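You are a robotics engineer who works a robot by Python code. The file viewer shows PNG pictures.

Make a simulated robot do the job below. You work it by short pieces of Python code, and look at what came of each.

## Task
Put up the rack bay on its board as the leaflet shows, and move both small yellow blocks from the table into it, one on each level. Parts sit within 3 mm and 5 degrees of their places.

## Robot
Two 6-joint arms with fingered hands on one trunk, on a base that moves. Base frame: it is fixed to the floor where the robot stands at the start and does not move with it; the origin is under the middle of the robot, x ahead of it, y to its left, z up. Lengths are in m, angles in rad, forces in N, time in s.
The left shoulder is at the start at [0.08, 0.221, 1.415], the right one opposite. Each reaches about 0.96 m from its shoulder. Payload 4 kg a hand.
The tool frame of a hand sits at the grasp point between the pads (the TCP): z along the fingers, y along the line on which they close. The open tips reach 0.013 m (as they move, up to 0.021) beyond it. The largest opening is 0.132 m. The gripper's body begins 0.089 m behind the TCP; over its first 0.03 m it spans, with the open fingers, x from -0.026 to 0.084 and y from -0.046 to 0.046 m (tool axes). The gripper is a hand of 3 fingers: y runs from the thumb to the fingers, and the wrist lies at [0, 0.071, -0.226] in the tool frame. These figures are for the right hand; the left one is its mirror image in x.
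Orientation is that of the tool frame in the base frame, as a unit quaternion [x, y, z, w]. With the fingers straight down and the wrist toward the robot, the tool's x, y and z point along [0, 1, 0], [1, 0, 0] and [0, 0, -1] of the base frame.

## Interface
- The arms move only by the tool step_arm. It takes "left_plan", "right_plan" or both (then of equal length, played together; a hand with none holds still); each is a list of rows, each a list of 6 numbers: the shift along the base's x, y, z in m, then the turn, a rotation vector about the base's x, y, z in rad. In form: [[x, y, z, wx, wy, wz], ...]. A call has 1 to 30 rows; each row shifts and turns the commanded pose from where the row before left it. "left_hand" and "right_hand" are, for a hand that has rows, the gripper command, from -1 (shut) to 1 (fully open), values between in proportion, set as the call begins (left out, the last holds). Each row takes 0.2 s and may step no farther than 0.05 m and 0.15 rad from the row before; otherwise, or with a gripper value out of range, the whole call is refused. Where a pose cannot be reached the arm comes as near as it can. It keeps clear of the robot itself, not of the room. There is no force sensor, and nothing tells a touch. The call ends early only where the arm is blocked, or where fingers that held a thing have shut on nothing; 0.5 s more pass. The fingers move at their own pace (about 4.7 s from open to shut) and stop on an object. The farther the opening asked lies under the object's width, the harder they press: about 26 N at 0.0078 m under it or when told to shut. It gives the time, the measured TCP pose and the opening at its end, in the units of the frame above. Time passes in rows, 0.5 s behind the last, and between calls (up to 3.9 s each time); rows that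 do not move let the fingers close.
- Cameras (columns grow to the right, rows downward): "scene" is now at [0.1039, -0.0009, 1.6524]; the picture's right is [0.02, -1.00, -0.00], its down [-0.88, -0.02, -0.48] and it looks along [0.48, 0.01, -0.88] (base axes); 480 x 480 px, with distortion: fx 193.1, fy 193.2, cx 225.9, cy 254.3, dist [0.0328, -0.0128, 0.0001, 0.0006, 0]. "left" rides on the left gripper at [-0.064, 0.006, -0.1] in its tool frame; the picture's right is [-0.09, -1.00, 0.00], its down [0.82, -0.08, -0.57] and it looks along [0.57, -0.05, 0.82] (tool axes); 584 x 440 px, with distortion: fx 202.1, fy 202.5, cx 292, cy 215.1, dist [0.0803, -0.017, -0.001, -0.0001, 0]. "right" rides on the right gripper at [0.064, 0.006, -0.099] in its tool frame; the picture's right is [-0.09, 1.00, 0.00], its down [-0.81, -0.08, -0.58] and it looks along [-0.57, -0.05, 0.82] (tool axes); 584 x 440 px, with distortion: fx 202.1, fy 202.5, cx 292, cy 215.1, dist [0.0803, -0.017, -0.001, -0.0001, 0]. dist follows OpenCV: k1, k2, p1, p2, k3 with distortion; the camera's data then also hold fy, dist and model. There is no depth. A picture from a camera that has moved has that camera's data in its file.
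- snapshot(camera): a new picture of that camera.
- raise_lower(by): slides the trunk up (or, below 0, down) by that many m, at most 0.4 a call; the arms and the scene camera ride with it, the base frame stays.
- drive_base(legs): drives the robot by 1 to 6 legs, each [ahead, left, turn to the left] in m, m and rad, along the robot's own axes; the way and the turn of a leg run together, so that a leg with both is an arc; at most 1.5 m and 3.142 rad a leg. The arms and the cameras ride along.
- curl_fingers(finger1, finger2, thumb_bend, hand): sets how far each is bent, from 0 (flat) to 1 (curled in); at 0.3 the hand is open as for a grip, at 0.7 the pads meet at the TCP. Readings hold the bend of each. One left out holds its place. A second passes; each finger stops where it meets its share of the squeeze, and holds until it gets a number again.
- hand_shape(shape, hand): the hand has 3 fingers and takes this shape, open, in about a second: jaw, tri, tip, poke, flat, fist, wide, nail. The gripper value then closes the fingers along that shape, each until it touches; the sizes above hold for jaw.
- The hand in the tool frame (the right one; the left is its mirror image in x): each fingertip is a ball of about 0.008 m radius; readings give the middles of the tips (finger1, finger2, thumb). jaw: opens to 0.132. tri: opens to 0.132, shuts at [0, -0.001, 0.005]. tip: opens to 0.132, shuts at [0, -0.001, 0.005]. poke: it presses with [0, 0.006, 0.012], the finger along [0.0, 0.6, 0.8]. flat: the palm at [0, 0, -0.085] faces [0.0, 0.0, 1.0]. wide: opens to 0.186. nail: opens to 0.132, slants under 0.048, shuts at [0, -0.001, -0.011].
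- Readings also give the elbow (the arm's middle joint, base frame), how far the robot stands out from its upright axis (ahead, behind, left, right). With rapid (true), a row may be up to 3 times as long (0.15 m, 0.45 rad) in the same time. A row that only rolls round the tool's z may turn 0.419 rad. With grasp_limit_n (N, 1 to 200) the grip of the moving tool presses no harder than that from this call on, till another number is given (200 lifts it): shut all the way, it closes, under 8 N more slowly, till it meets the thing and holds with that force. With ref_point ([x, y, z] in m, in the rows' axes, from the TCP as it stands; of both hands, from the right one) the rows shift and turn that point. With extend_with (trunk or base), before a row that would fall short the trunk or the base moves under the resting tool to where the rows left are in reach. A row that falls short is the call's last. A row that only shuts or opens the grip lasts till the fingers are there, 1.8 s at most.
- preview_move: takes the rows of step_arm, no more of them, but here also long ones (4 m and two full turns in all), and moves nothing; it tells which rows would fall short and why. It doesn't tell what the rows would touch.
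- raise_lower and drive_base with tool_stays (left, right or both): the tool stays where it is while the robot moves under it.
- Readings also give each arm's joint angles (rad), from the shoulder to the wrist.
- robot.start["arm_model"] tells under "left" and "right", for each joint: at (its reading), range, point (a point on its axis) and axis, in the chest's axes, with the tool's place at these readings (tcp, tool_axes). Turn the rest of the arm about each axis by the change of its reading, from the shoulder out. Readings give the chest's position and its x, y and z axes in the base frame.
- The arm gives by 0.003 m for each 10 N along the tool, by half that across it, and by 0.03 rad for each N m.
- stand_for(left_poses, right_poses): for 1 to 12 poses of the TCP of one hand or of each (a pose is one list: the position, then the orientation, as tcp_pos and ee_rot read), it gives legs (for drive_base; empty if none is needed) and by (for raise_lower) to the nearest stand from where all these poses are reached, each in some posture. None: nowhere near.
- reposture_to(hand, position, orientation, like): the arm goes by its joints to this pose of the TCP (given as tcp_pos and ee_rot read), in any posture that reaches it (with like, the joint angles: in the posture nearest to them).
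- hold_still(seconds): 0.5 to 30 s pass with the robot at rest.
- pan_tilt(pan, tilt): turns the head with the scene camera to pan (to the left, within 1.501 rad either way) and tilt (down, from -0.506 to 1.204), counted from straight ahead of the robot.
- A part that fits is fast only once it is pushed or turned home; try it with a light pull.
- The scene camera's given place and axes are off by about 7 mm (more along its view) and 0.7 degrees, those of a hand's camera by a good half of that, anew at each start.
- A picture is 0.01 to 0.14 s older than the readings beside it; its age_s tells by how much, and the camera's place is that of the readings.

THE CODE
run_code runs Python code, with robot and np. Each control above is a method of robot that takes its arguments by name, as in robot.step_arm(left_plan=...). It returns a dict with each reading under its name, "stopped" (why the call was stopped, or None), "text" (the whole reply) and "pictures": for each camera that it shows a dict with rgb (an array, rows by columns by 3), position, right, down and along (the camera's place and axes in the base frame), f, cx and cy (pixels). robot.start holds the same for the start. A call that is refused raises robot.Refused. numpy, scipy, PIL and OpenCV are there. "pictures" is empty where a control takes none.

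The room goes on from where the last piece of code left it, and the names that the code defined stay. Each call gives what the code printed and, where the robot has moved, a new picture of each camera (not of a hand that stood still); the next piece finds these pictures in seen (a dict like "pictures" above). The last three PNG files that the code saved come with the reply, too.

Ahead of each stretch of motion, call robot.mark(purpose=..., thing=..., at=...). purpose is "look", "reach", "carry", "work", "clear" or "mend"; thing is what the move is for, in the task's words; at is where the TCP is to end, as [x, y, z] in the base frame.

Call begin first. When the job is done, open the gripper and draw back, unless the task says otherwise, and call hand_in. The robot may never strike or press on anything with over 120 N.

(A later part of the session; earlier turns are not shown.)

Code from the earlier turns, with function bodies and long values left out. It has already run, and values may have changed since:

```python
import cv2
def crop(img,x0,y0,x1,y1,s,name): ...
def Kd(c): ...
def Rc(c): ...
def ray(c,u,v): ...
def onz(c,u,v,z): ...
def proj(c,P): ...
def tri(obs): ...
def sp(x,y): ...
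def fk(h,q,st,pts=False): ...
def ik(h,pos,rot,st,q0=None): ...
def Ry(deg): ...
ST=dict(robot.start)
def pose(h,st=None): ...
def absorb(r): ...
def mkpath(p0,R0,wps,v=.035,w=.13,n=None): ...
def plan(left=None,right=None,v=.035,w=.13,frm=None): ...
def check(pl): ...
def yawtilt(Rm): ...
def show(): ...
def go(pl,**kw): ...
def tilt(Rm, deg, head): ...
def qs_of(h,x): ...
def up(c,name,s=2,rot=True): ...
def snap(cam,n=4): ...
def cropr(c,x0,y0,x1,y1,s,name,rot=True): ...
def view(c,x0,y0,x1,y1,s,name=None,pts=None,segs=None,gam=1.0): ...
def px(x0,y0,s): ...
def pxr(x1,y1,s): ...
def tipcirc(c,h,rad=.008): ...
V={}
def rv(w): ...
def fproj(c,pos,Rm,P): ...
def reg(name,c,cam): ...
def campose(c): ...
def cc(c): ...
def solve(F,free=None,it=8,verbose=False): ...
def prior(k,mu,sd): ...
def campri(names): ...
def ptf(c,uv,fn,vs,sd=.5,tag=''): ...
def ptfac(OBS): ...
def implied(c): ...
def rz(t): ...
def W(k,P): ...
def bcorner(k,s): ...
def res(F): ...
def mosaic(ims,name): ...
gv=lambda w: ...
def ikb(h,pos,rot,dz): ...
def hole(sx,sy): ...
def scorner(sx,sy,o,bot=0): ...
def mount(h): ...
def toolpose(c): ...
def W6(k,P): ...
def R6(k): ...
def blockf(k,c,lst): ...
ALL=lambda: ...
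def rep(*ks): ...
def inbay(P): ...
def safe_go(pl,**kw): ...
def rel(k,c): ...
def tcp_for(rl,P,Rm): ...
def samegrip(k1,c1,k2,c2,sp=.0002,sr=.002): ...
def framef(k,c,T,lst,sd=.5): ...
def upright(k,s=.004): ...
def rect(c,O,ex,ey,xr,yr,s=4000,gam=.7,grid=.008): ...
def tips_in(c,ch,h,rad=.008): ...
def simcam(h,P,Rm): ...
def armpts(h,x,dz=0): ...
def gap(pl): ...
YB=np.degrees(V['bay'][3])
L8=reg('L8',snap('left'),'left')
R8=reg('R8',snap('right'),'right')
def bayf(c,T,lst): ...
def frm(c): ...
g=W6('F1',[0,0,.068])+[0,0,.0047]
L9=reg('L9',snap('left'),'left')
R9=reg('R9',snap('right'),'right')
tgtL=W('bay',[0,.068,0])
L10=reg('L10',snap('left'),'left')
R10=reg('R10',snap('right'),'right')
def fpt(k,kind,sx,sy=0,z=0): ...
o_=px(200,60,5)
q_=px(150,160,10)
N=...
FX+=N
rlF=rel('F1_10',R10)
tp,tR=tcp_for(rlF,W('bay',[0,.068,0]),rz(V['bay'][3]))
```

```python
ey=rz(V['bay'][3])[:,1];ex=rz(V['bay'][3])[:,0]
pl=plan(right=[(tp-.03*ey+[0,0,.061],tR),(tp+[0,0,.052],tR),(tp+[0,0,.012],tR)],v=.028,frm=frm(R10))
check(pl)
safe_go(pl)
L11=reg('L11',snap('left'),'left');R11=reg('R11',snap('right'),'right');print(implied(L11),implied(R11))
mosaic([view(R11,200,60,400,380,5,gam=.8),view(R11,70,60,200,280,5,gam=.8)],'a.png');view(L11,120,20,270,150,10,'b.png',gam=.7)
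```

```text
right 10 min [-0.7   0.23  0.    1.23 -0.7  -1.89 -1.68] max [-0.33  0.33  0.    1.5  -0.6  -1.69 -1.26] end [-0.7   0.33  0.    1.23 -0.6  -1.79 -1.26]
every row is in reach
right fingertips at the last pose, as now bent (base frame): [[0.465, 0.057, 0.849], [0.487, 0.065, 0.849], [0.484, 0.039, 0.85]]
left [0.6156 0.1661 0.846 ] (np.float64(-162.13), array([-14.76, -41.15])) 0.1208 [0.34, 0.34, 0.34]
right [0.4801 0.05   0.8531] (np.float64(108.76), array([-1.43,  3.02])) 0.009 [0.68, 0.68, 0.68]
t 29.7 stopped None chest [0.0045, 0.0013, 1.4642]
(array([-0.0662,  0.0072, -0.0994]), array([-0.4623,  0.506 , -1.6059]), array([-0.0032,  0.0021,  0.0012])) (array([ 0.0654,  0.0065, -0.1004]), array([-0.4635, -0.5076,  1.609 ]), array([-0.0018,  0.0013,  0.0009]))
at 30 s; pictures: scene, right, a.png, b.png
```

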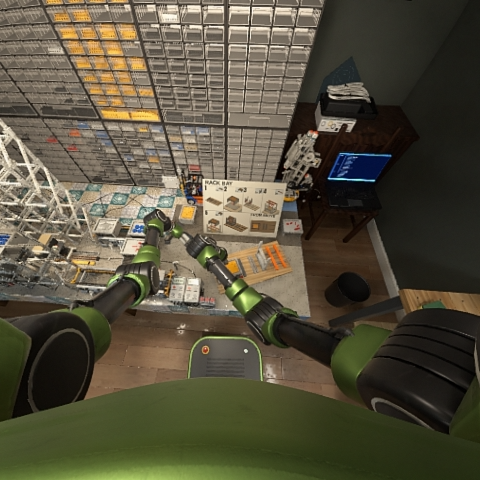

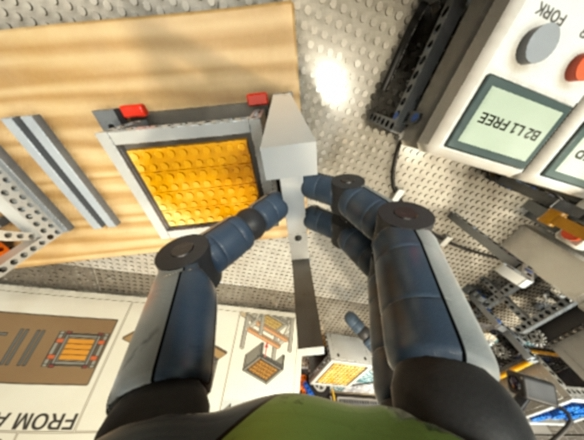

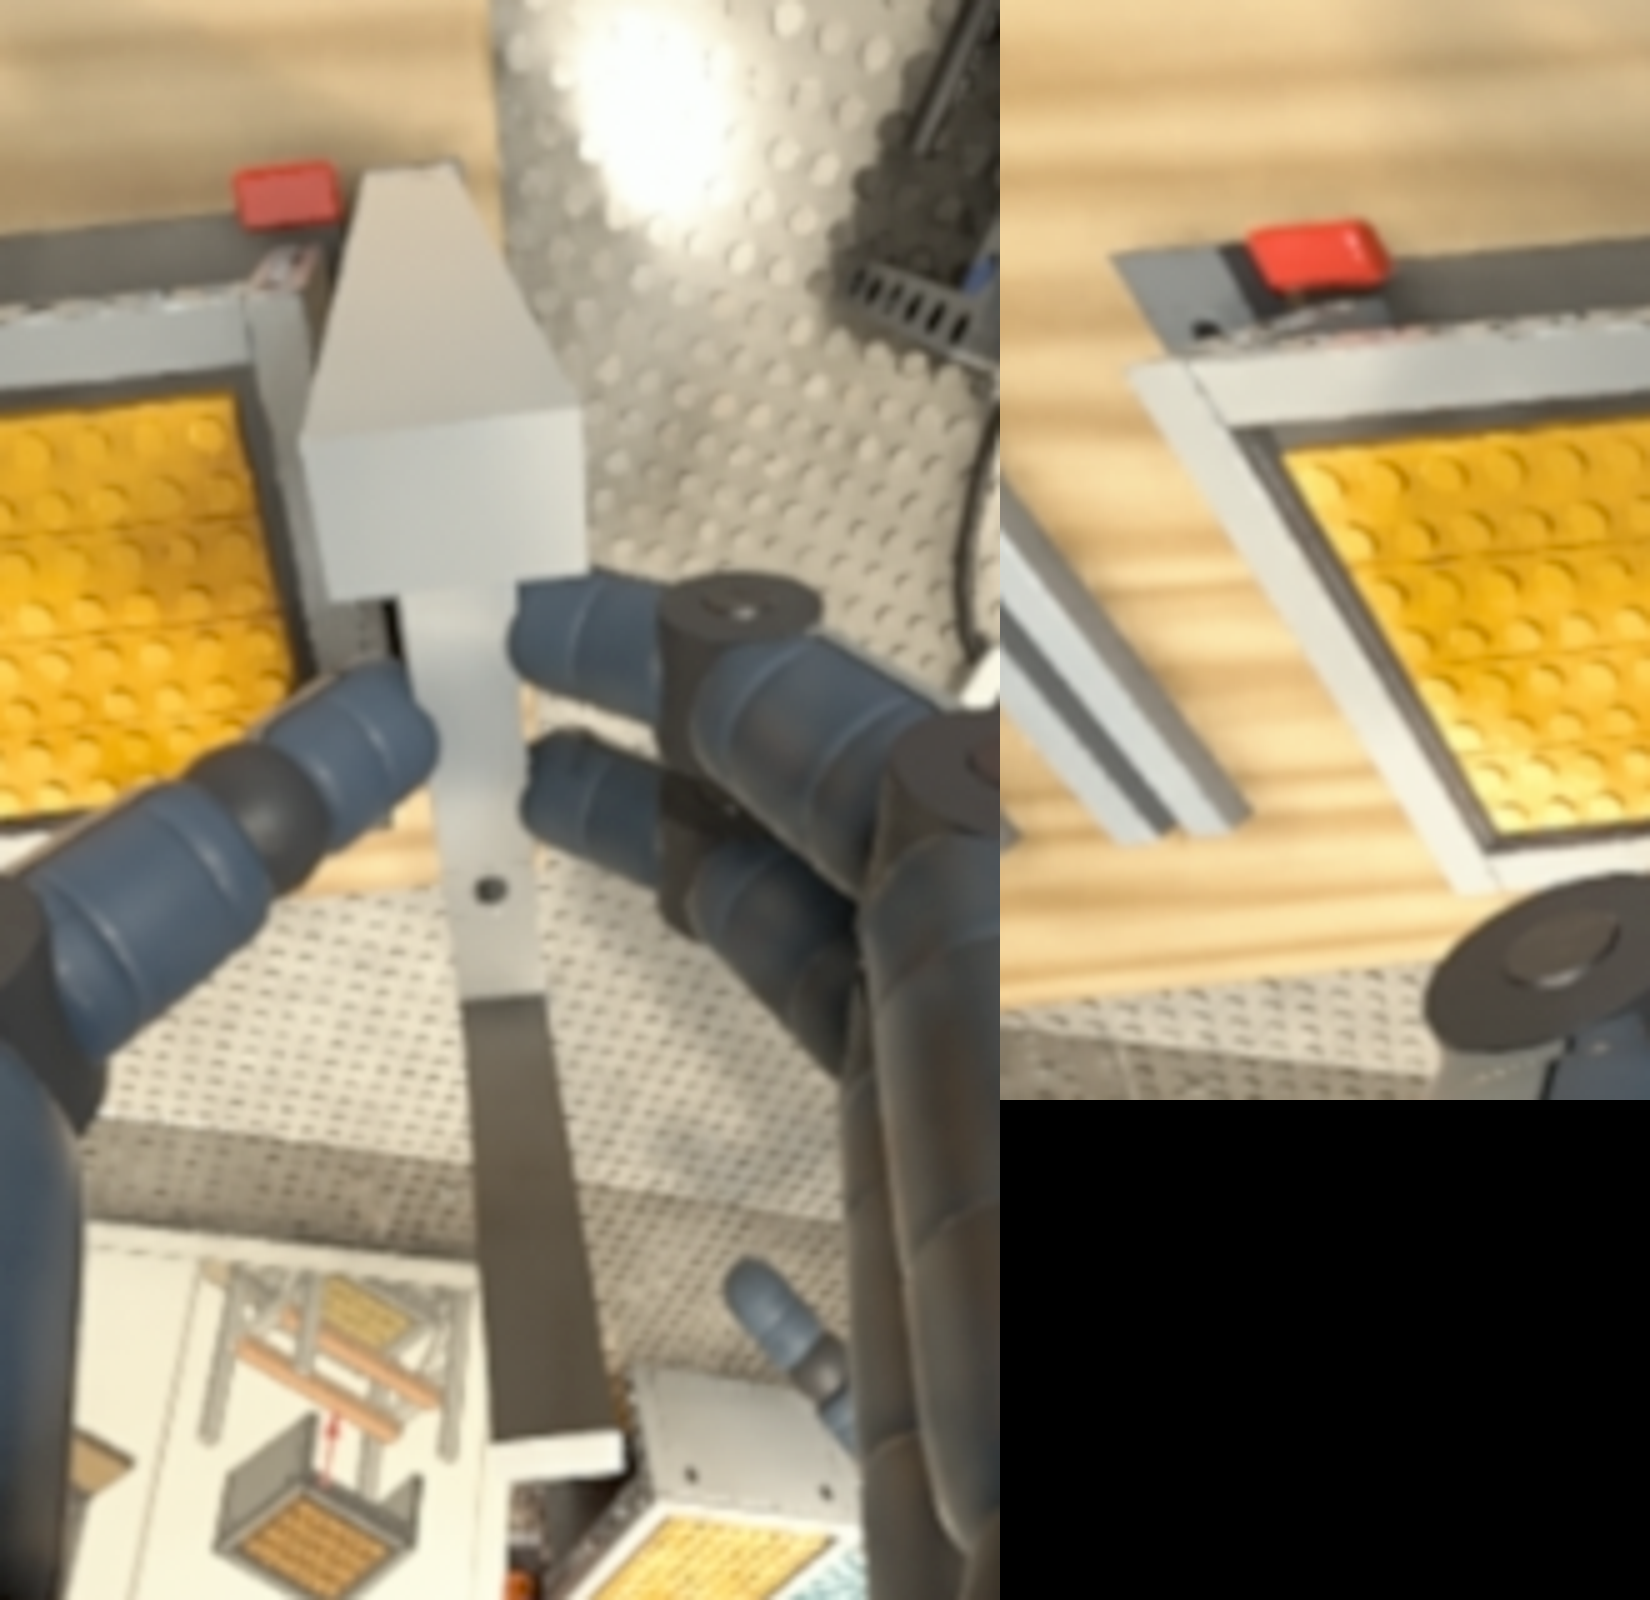

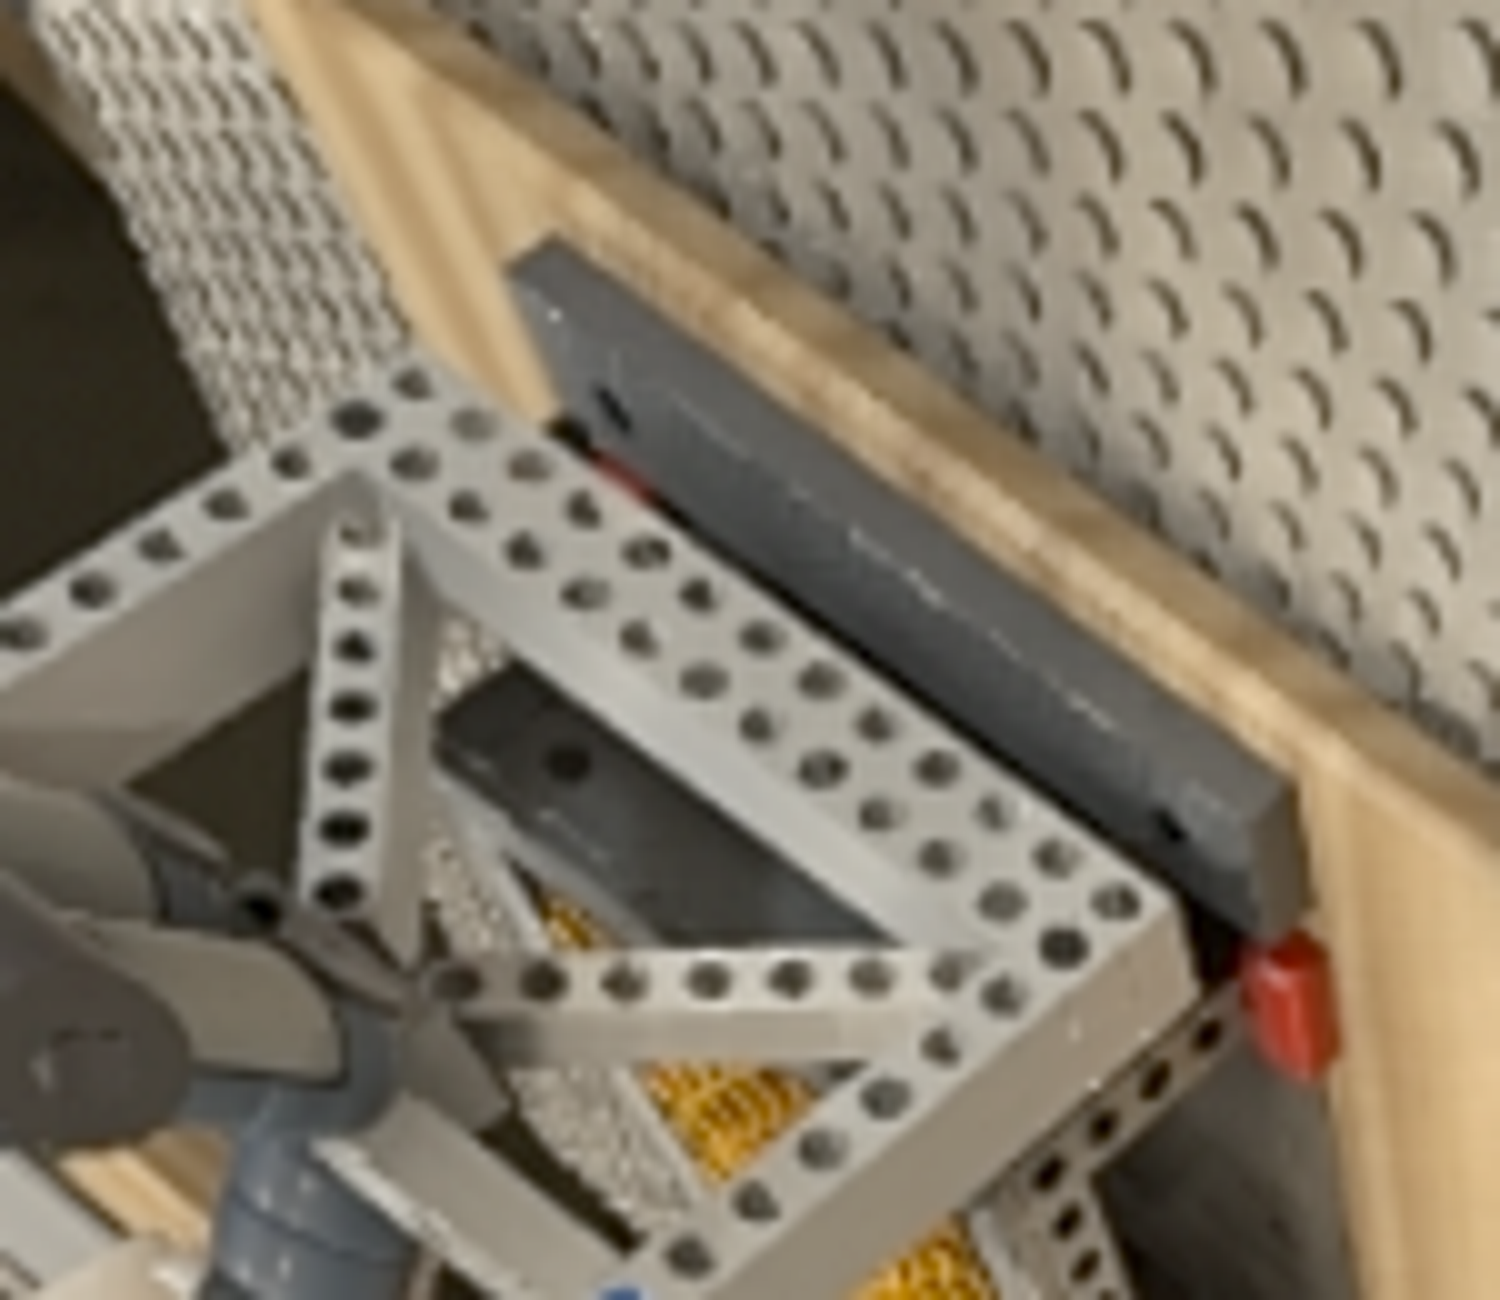

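```python
s_=px(120,20,10);o2=px(70-200,60,5)
V['F1_11']=np.r_[W('bay',[0,.068,.012]),V['bay'][3],0,0]
N=framef('F1_11',R11,o_,[((301,437),('top',-1,-1)),((580,405),('top',-1,1)),((333,601),('topin',-1,-1)),((588,573),('topin',-1,1)),((491,890),('hole',1)),((464,1002),('junc',1,-1)),((546,996),('junc',1,1)),((494,1443),('topin',1,-1)),((618,1431),('topin',1,1)),((364,173),('bot',-1,-1)),((453,165),('bot',-1,1))])
N+=framef('F1_11',L11,s_,[((411,381),('side',-.048,1,.004)),((355,419),('side',-.048,1,.012)),((1118,902),('side',.048,1,.004)),((1062,946),('side',.048,1,.012)),((687,1252),('side',.048,1,.060)),((18,634),('side',-.048,1,.052)),((760,636),('side',0,1,.004)),((1172,903),('bot',1,1)),((1197,993),('bot',1,-1))])
N+=bayf(L11,s_,[((609,410),(-1,1)),((1168,828),(1,1)),((503,272),(-1,1,1)),((1247,822),(1,1,1)),((1262,942),(1,1,-1)),((550,236),(-1,1,1,1)),((1291,783),(1,1,1,1))])
N+=bayf(R11,o2,[((1111,257),(-1,-1,1)),((1215,247),(-1,-1,-1))])+blockf('B1_f',R11,[(o2(1126,372),(-1,-1,1)),(o2(1455,893),(1,-1,1)),(o_(299,292),(-1,1,1)),(o_(321,245),(-1,1,0))])+[samegrip('F1_10',R10,'F1_11',R11,.0003,.003)]
FX+=N
sd=solve(ALL(),it=8);rep('bay','F1_11','n_R11','n_L11');res(N)
print('pins',inbay(W6('F1_11',[[-.04,0,0],[.04,0,0]])))
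def redc(c,x0,y0,x1,y1):
    a=c['rgb'][y0:y1,x0:x1].astype(float);m=(a[...,0]>1.9*a[...,1])&(a[...,0]>70);m=cv2.morphologyEx(m.astype(np.uint8),cv2.MORPH_OPEN,np.ones((2,2)));ys,xs=np.nonzero(m);return xs.mean()+x0,ys.mean()+y0
print('stops',inbay(onz(cc(R11),*redc(R11,240,85,275,108),V['bay'][2]-.005)),inbay(onz(cc(R11),*redc(R11,112,98,155,120),V['bay'][2]-.005)))
```

```text
bay [ 0.5016 -0.0131  0.7699  0.341 ] +- [0.0005 0.0003 0.001  0.0016] [19.54]
F1_11 [ 0.4788  0.0509  0.7809  0.3427 -0.0028  0.0065] +- [0.0005 0.0004 0.001  0.0022 0.0024 0.0023] [19.63 -0.16  0.37]
n_R11 [ 0.0006 -0.0001 -0.0006 -0.0013  0.0002  0.0007] +- [0.0004 0.0005 0.0004 0.0016 0.0017 0.0015] [-0.07  0.01  0.04]
n_L11 [ 0.001  -0.0002  0.0007 -0.0007 -0.0007  0.0009] +- [0.0005 0.0006 0.0006 0.0018 0.0017 0.0016] [-0.04 -0.04  0.05]
R11 F1_11('top', -1, -1)[0.2 0.3]; R11 F1_11('top', -1, 1)[ 0.1 -0.1]; R11 F1_11('topin', -1, -1)[0.1 0.1]; R11 F1_11('topin', -1, 1)[-0.5 -0.3]; R11 F1_11('hole', 1)[0.2 0. ]; R11 F1_11('junc', 1, -1)[-0.5 -0.1]; R11 F1_11('junc', 1, 1)[ 0.2 -0.8]; R11 F1_11('topin', 1, -1)[-0.5  0.2]; R11 F1_11('topin', 1, 1)[ 0.4 -0. ]; R11 F1_11('bot', -1, -1)[0.8 0.5]; R11 F1_11('bot', -1, 1)[-0.1 -0.1]; L11 F1_11('side', -0.048, 1, 0.004)[ 0.4 -0. ]; L11 F1_11('side', -0.048, 1, 0.012)[-0.2  0.2]; L11 F1_11('side', 0.048, 1, 0.004)[-0.3 -0.1]; L11 F1_11('side', 0.048, 1, 0.012)[-0.3  0.3]; L11 F1_11('side', 0.048, 1, 0.06)[0.1 0.4]; L11 F1_11('side', -0.048, 1, 0.052)[-0.1 -0.2]; L11 F1_11('side', 0, 1, 0.004)[-0.1  0.1]; L11 F1_11('bot', 1, 1)[ 0.1 -0.4]; L11 F1_11('bot', 1, -1)[-0.   0.3]; L11 bay(-1, 1)[ 0.5 -0.1]; L11 bay(1, 1)[ 0.3 -0.2]; L11 bay(-1, 1, 1)[-0.5 -0.2]; L11 bay(1, 1, 1)[-0.5  0.2]; L11 bay(1, 1, -1)[0.5 0.5]; L11 bay(-1, 1, 1, 1)[ 0.2 -0.1]; L11 bay(1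, 1, 1, 1)[ 0.  -0.1]; R11 bay(-1, -1, 1)[-0.2  0. ]; R11 bay(-1, -1, -1)[0.1 0.3]; R11 B1_f(-1, -1, 1)[-0.4 -0.5]; R11 B1_f(1, -1, 1)[0.8 0.2]; R11 B1_f(-1, 1, 1)[-0.1  0.4]; R11 B1_f(-1, 1, 0)[-0.1  0. ]; grip[-0.2  0.1  0.  -0.2 -0.2  0.1]
pins [[-0.0401  0.0678  0.0113]
 [ 0.0399  0.0679  0.0107]]
stops [-0.0487  0.0487 -0.005 ] [-0.0485 -0.0493 -0.005 ]
at 30 s; pictures: none, as the robot has not moved
```

```python
robot.mark(purpose='work',thing='first upright frame, pressed into the left strip',at=[.480,.049,.838])
d=.00015*ey+.0001*ex
r=absorb(robot.step_arm(right_plan=[[d[0],d[1],-.003,0,0,0],[0,0,-.003,0,0,0],[0,0,-.0025,0,0,0],[0,0,-.002,0,0,0]]));show();print(ST['right_fingertips'])
L12=reg('L12',snap('left'),'left');R12=reg('R12',snap('right'),'right');print(implied(L12),implied(R12))
def track(c0,c1,uv,guess=None,hw=5,sr=4):
    # subpixel template match of the patch around uv in c0, near guess in c1
    s=8;guess=uv if guess is None else guess
    def patch(c,p,h):
        xs=np.arange(-h*s,h*s+1)/s;X,Y=np.meshgrid(xs+p[0],xs+p[1])
        return cv2.remap(c['rgb'].astype(np.float32),X.astype(np.float32),Y.astype(np.float32),cv2.INTER_CUBIC)
    m=cv2.matchTemplate(patch(c1,guess,hw+sr),patch(c0,uv,hw),cv2.TM_CCOEFF_NORMED);_,mx,_,l=cv2.minMaxLoc(m)
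    return np.array(guess)+np.array(l)/s-sr,mx
mosaic([view(R12,200,60,400,380,5,gam=.8),view(R12,70,60,200,280,5,gam=.8)],'a.png');view(L12,120,20,270,150,10,'b.png',gam=.7)
```

```text
left [0.6156 0.1661 0.846 ] (np.float64(-162.13), array([-14.76, -41.15])) 0.1208 [0.34, 0.34, 0.34]
right [0.4779 0.0507 0.8425] (np.float64(108.76), array([-1.43,  3.02])) 0.009 [0.68, 0.68, 0.68]
t 31.0 stopped None chest [0.0045, 0.0012, 1.4642]
[[0.0116, 0.0121, 0.0051], [-0.0124, 0.0122, 0.0052], [-0.0003, -0.0117, 0.0027]]
(array([-0.0662,  0.0072, -0.0994]), array([-0.4624,  0.506 , -1.606 ]), array([-0.0032,  0.002 ,  0.0012])) (array([ 0.0627,  0.0047, -0.1005]), array([-0.4635, -0.508 ,  1.606 ]), array([-0.    ,  0.0003,  0.0017]))
at 31 s; pictures: scene, right, a.png, b.png
```

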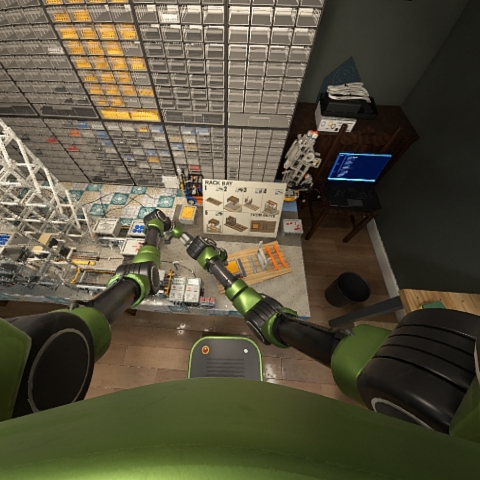

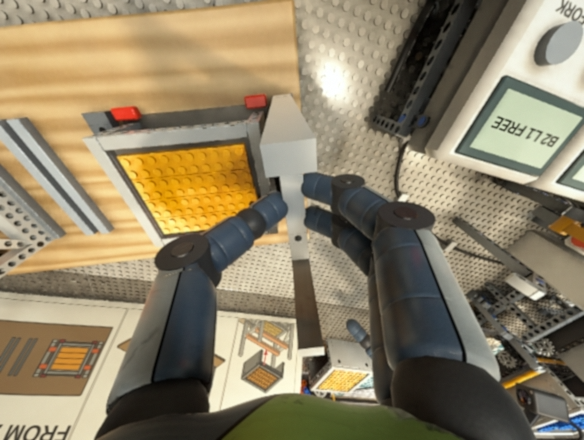

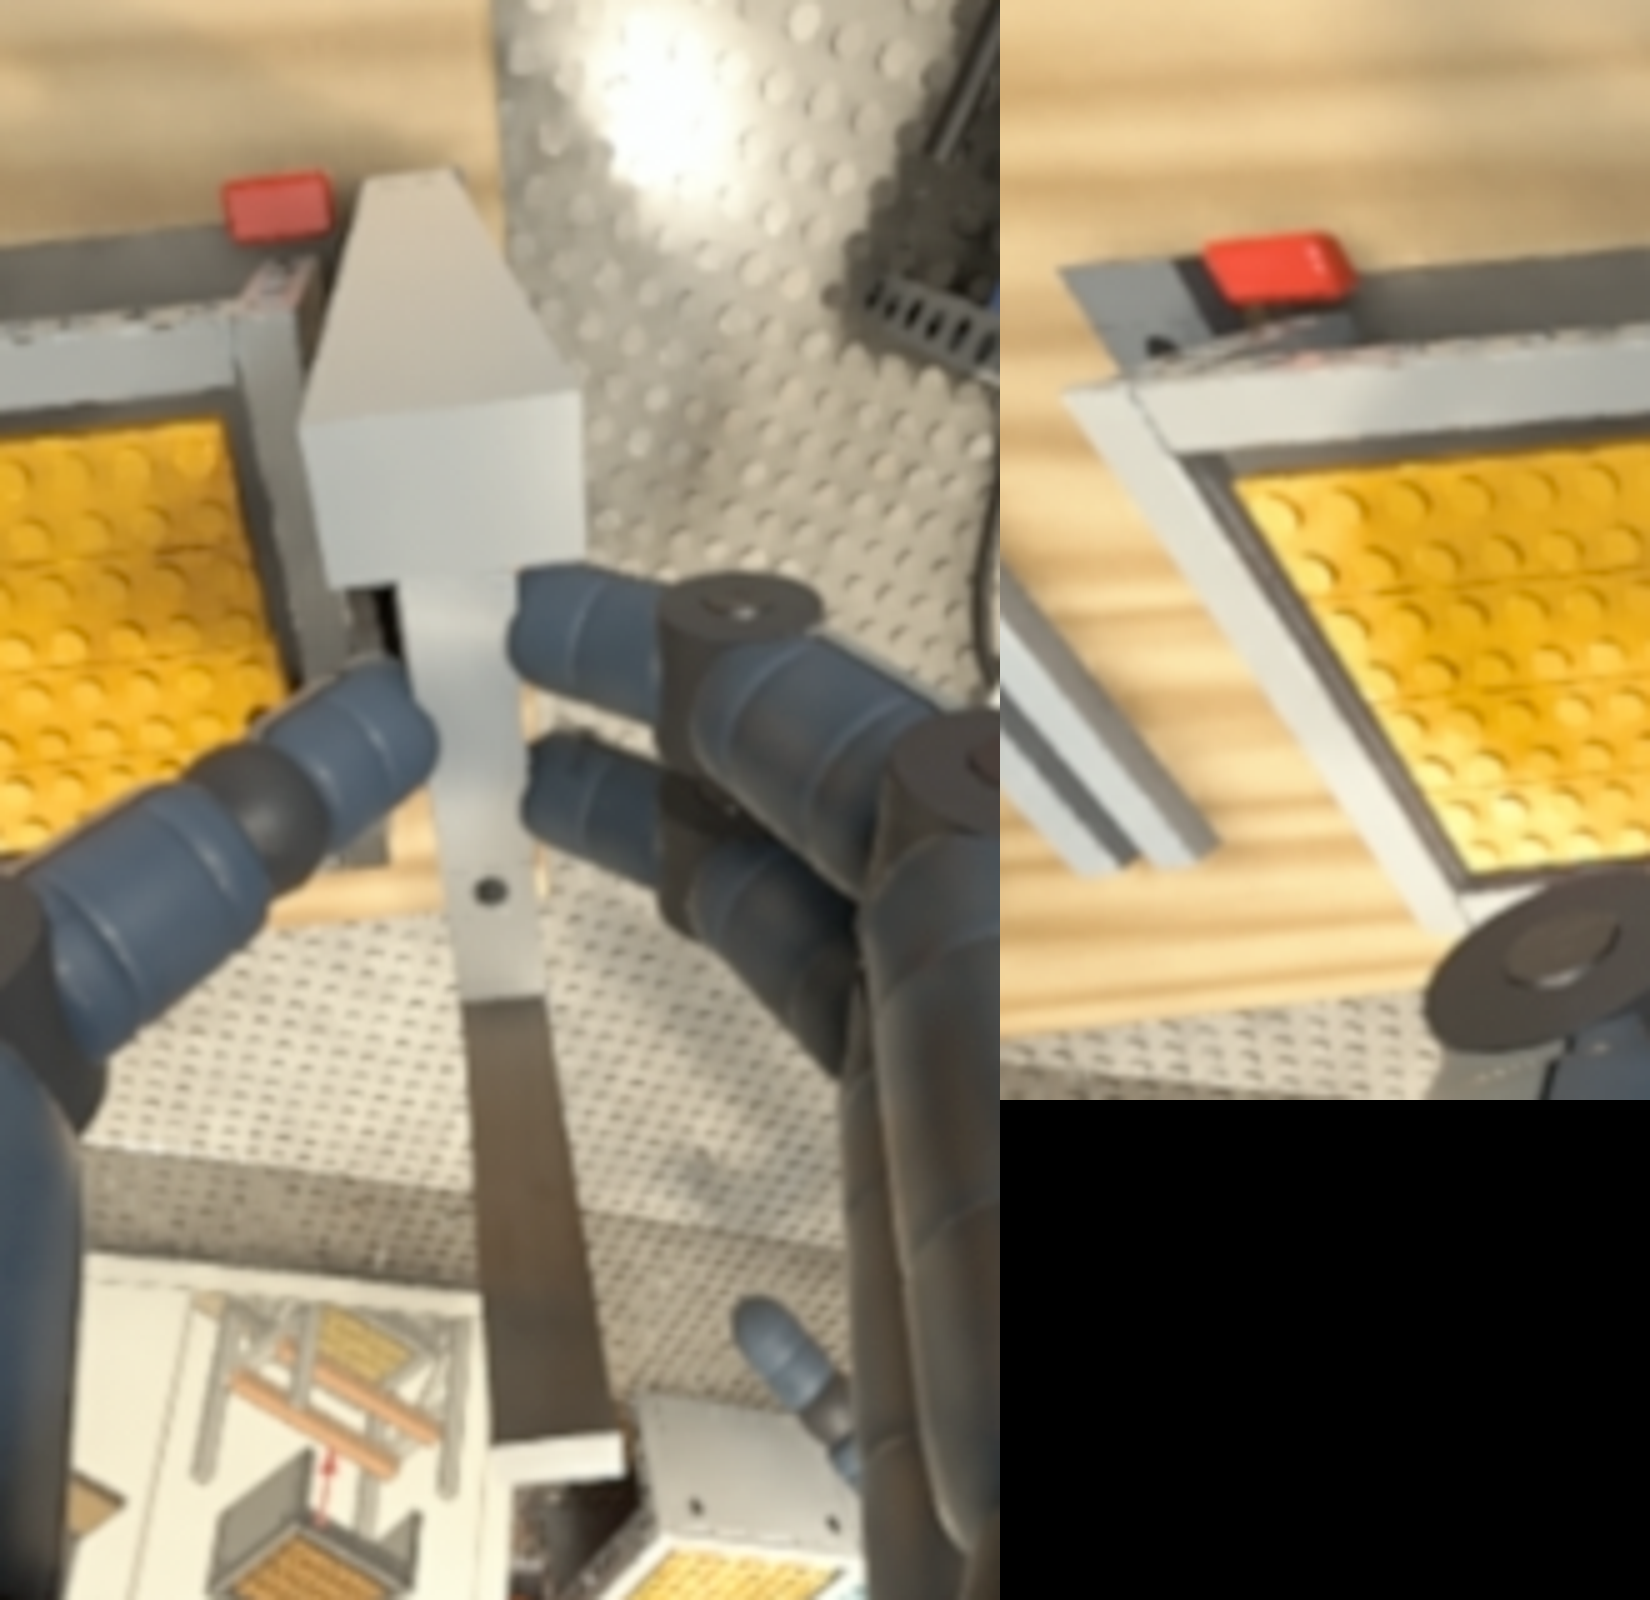

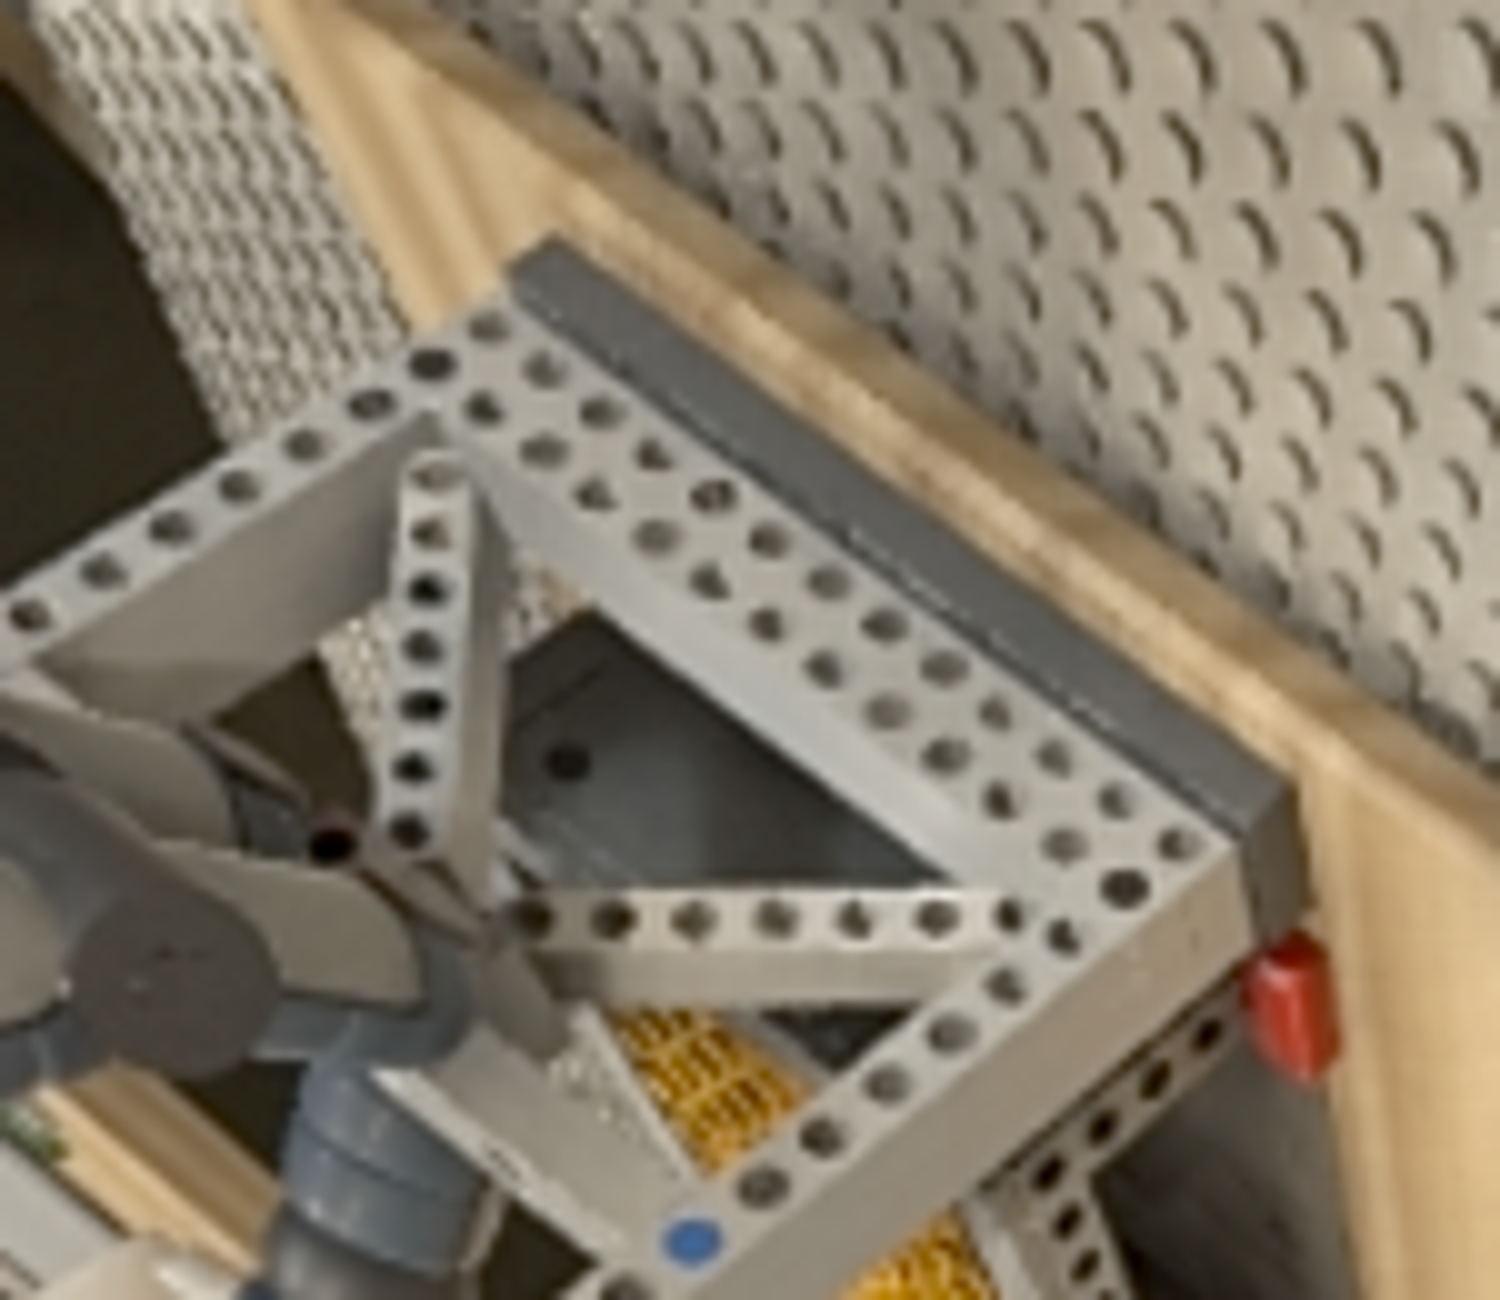

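```python
SIDE=[(-.048,.012),(.048,.012),(.048,.068)]
def blob(c,uv,rad=3.2,dark=True):
    uv=np.array(uv,float)
    for _ in range(5):
        xs=np.arange(-rad,rad+.01,.2);X,Y=np.meshgrid(xs,xs);m=X**2+Y**2<=rad**2
        a=cv2.remap(c['rgb'][...,0].astype(np.float32),(X+uv[0]).astype(np.float32),(Y+uv[1]).astype(np.float32),cv2.INTER_CUBIC)
        lo,hi=np.percentile(a[m],[5,90]);w=np.clip(((lo+hi)/2+.15*(hi-lo)-a)/(.3*(hi-lo)),0,1)*m
        uv=uv+np.array([(w*X).sum(),(w*Y).sum()])/w.sum()
    return uv
def sidepos(c,cref,y,xz,rad=3.2,dz=0):
    out=[]
    for x,z in xz:
        uv=blob(c,fproj(cref,*campose(cref),W('bay',[x,y,z+dz]))[0],rad);o,d=ray(cc(cref),*uv);o=inbay(o);d=d@rz(V['bay'][3]);P=o+d*(y-o[1])/d[1];out.append([(P[0]-x)*1000,(P[2]-z)*1000])
    return np.round(out,2).tolist()
print('in',sidepos(L12,L11,.074,SIDE))
r=absorb(robot.step_arm(right_plan=[[0,0,-.0025,0,0,0],[0,0,-.0025,0,0,0],[0,0,-.002,0,0,0]]));show();print(ST['right_fingertips'],[l for l in r['text'].split('\n') if 'right' in l and ('block' in l or 'reach' in l)])
L13=reg('L13',snap('left'),'left');R13=reg('R13',snap('right'),'right');print(implied(R13),toolpose(R12)[0],toolpose(R13)[0])
print('pressed',sidepos(L13,L11,.074,SIDE),track(L11,L13,(249,120)),track(L11,L13,(174,44)))
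mosaic([view(R12,230,60,370,380,5,gam=.8),view(R13,230,60,370,380,5,gam=.8)],'a.png');view(L13,120,20,270,150,10,'b.png',gam=.7)
```

```text
in [[-0.54, 0.72], [-0.63, 0.85], [-0.62, 1.3]]
left [0.6149 0.1659 0.8463] (np.float64(-162.13), array([-14.76, -41.15])) 0.1208 [0.34, 0.34, 0.34]
right [0.48   0.0516 0.8417] (np.float64(108.66), array([-1.22,  3.17])) 0.0097 [0.68, 0.68, 0.68]
t 31.8 stopped None chest [0.0027, 0.0022, 1.4642]
[[0.0116, 0.0121, 0.0051], [-0.0115, 0.0117, 0.0045], [-0.0003, -0.0117, 0.0027]] []
(array([ 0.0651,  0.005 , -0.0991]), array([-0.4632, -0.508 ,  1.6039]), array([-0.0018,  0.0016,  0.0005])) [0.4806 0.0493 0.8425] [0.4803 0.0497 0.8404]
pressed [[0.62, -0.55], [0.34, -0.88], [0.66, -0.41]] (array([249.75, 120.25]), 0.9662701487541199) (array([174.75 ,  44.375]), 0.9916068911552429)
at 32 s; pictures: scene, a.png, b.png
```

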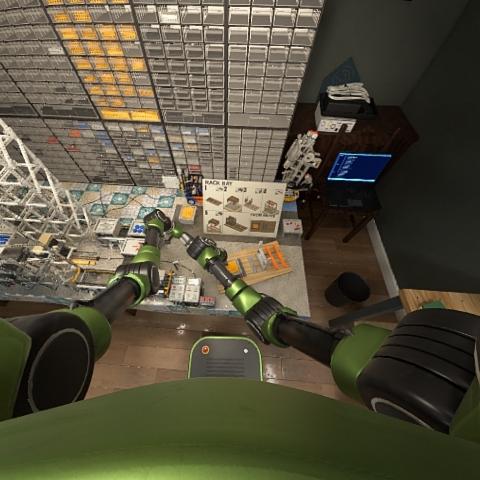

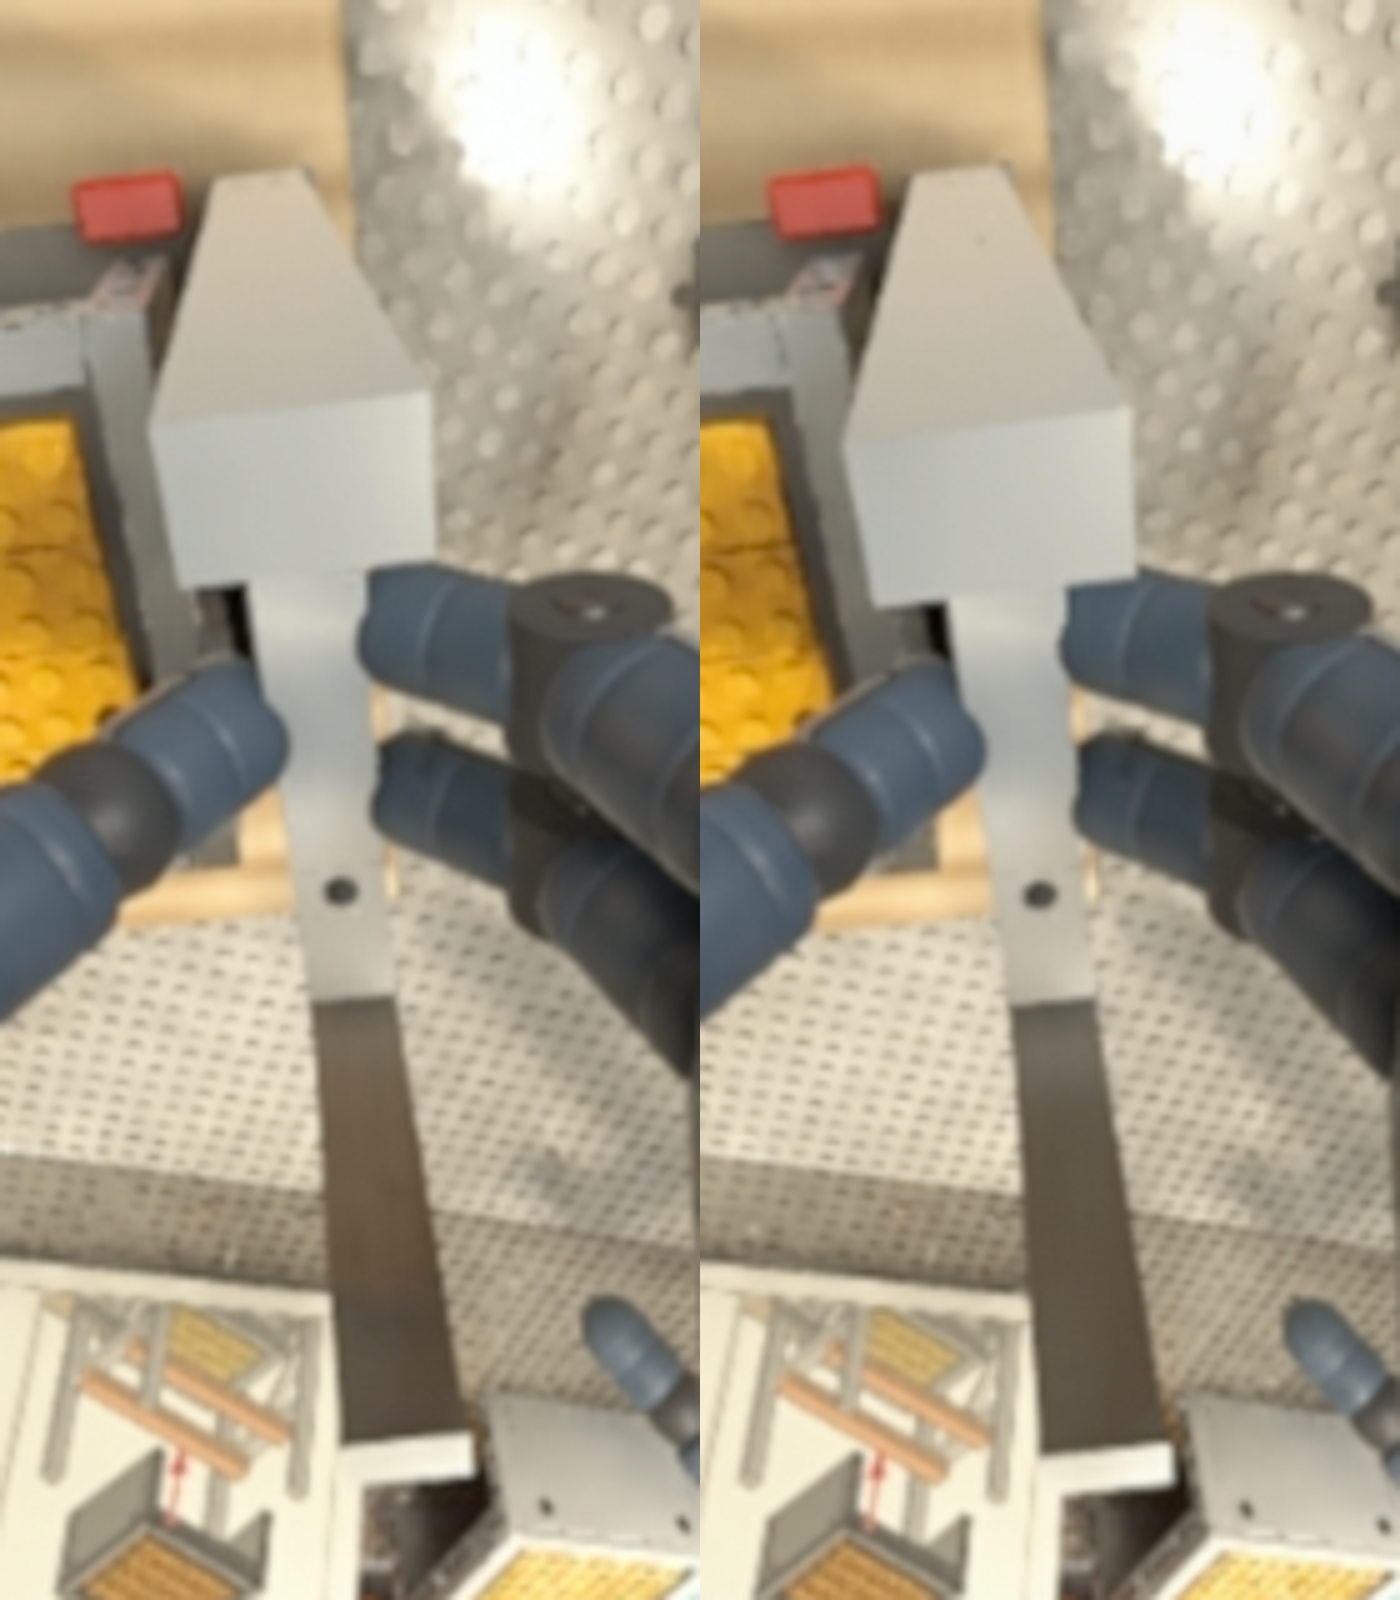

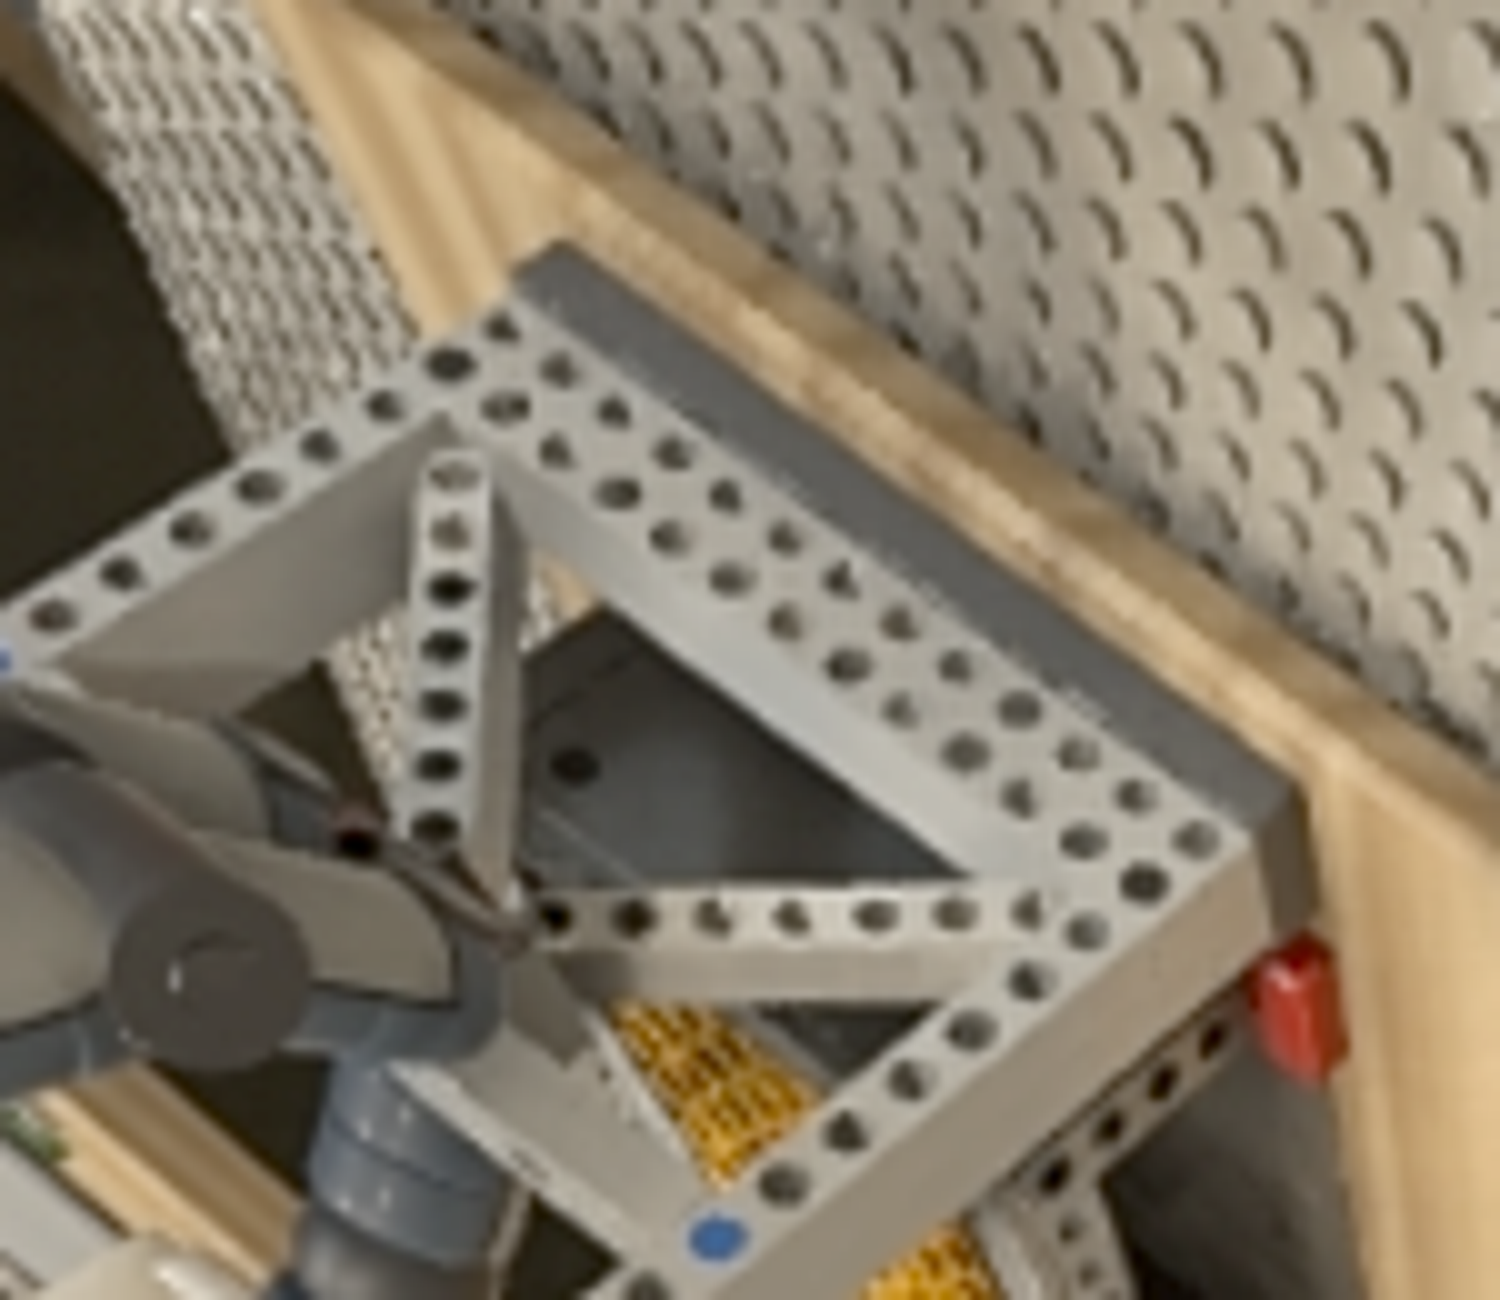

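```python
def sidepos(c,cref,y,xz,rad=3.2,dz=0):
    sh=np.mean([track(cref,c,u)[0]-u for u in[(249,120),(174,44),(258,166)]],0);out=[]
    for x,z in xz:
        uv=blob(c,fproj(cref,*campose(cref),W('bay',[x,y,z+dz]))[0]+sh,rad)-sh;o,d=ray(cc(cref),*uv);o=inbay(o);d=d@rz(V['bay'][3]);P=o+d*(y-o[1])/d[1];out.append([(P[0]-x)*1000,(P[2]-z)*1000])
    return np.round(out,2).tolist(),sh
r=absorb(robot.step_arm(right_plan=[[0,0,.003,0,0,0],[0,0,.003,0,0,0],[0,0,.0015,0,0,0]]));show();print(ST['right_fingertips'])
L14=reg('L14',snap('left'),'left');R14=reg('R14',snap('right'),'right');print(toolpose(R14)[0])
for c in(L12,L13,L14): print(c['name'],sidepos(c,L11,.074,SIDE))
mosaic([view(R13,230,60,370,380,5,gam=.8),view(R14,230,60,370,380,5,gam=.8)],'a.png');view(L14,120,20,270,150,10,'b.png',gam=.7)
```

```text
left [0.6162 0.1674 0.847 ] (np.float64(-162.13), array([-14.76, -41.15])) 0.1208 [0.34, 0.34, 0.34]
right [0.4802 0.0502 0.8433] (np.float64(108.76), array([-1.41,  2.9 ])) 0.0102 [0.68, 0.68, 0.68]
t 32.6 stopped None chest [0.0043, 0.0006, 1.4642]
[[0.0116, 0.0121, 0.0051], [-0.0115, 0.0117, 0.0045], [-0.0003, -0.0117, 0.0027]]
[0.4807 0.0495 0.8412]
L12 ([[-0.57, 0.76], [-0.65, 0.88], [-0.65, 1.32]], array([0.0417, 0.    ]))
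L13 ([[-0.11, -0.35], [-0.38, -0.68], [0.01, -0.23]], array([0.6667, 0.2917]))
L14 ([[-0.27, -0.29], [-0.53, -0.59], [-0.34, -0.08]], array([-0.125 ,  0.0833]))
at 33 s; pictures: scene, a.png, b.png
```

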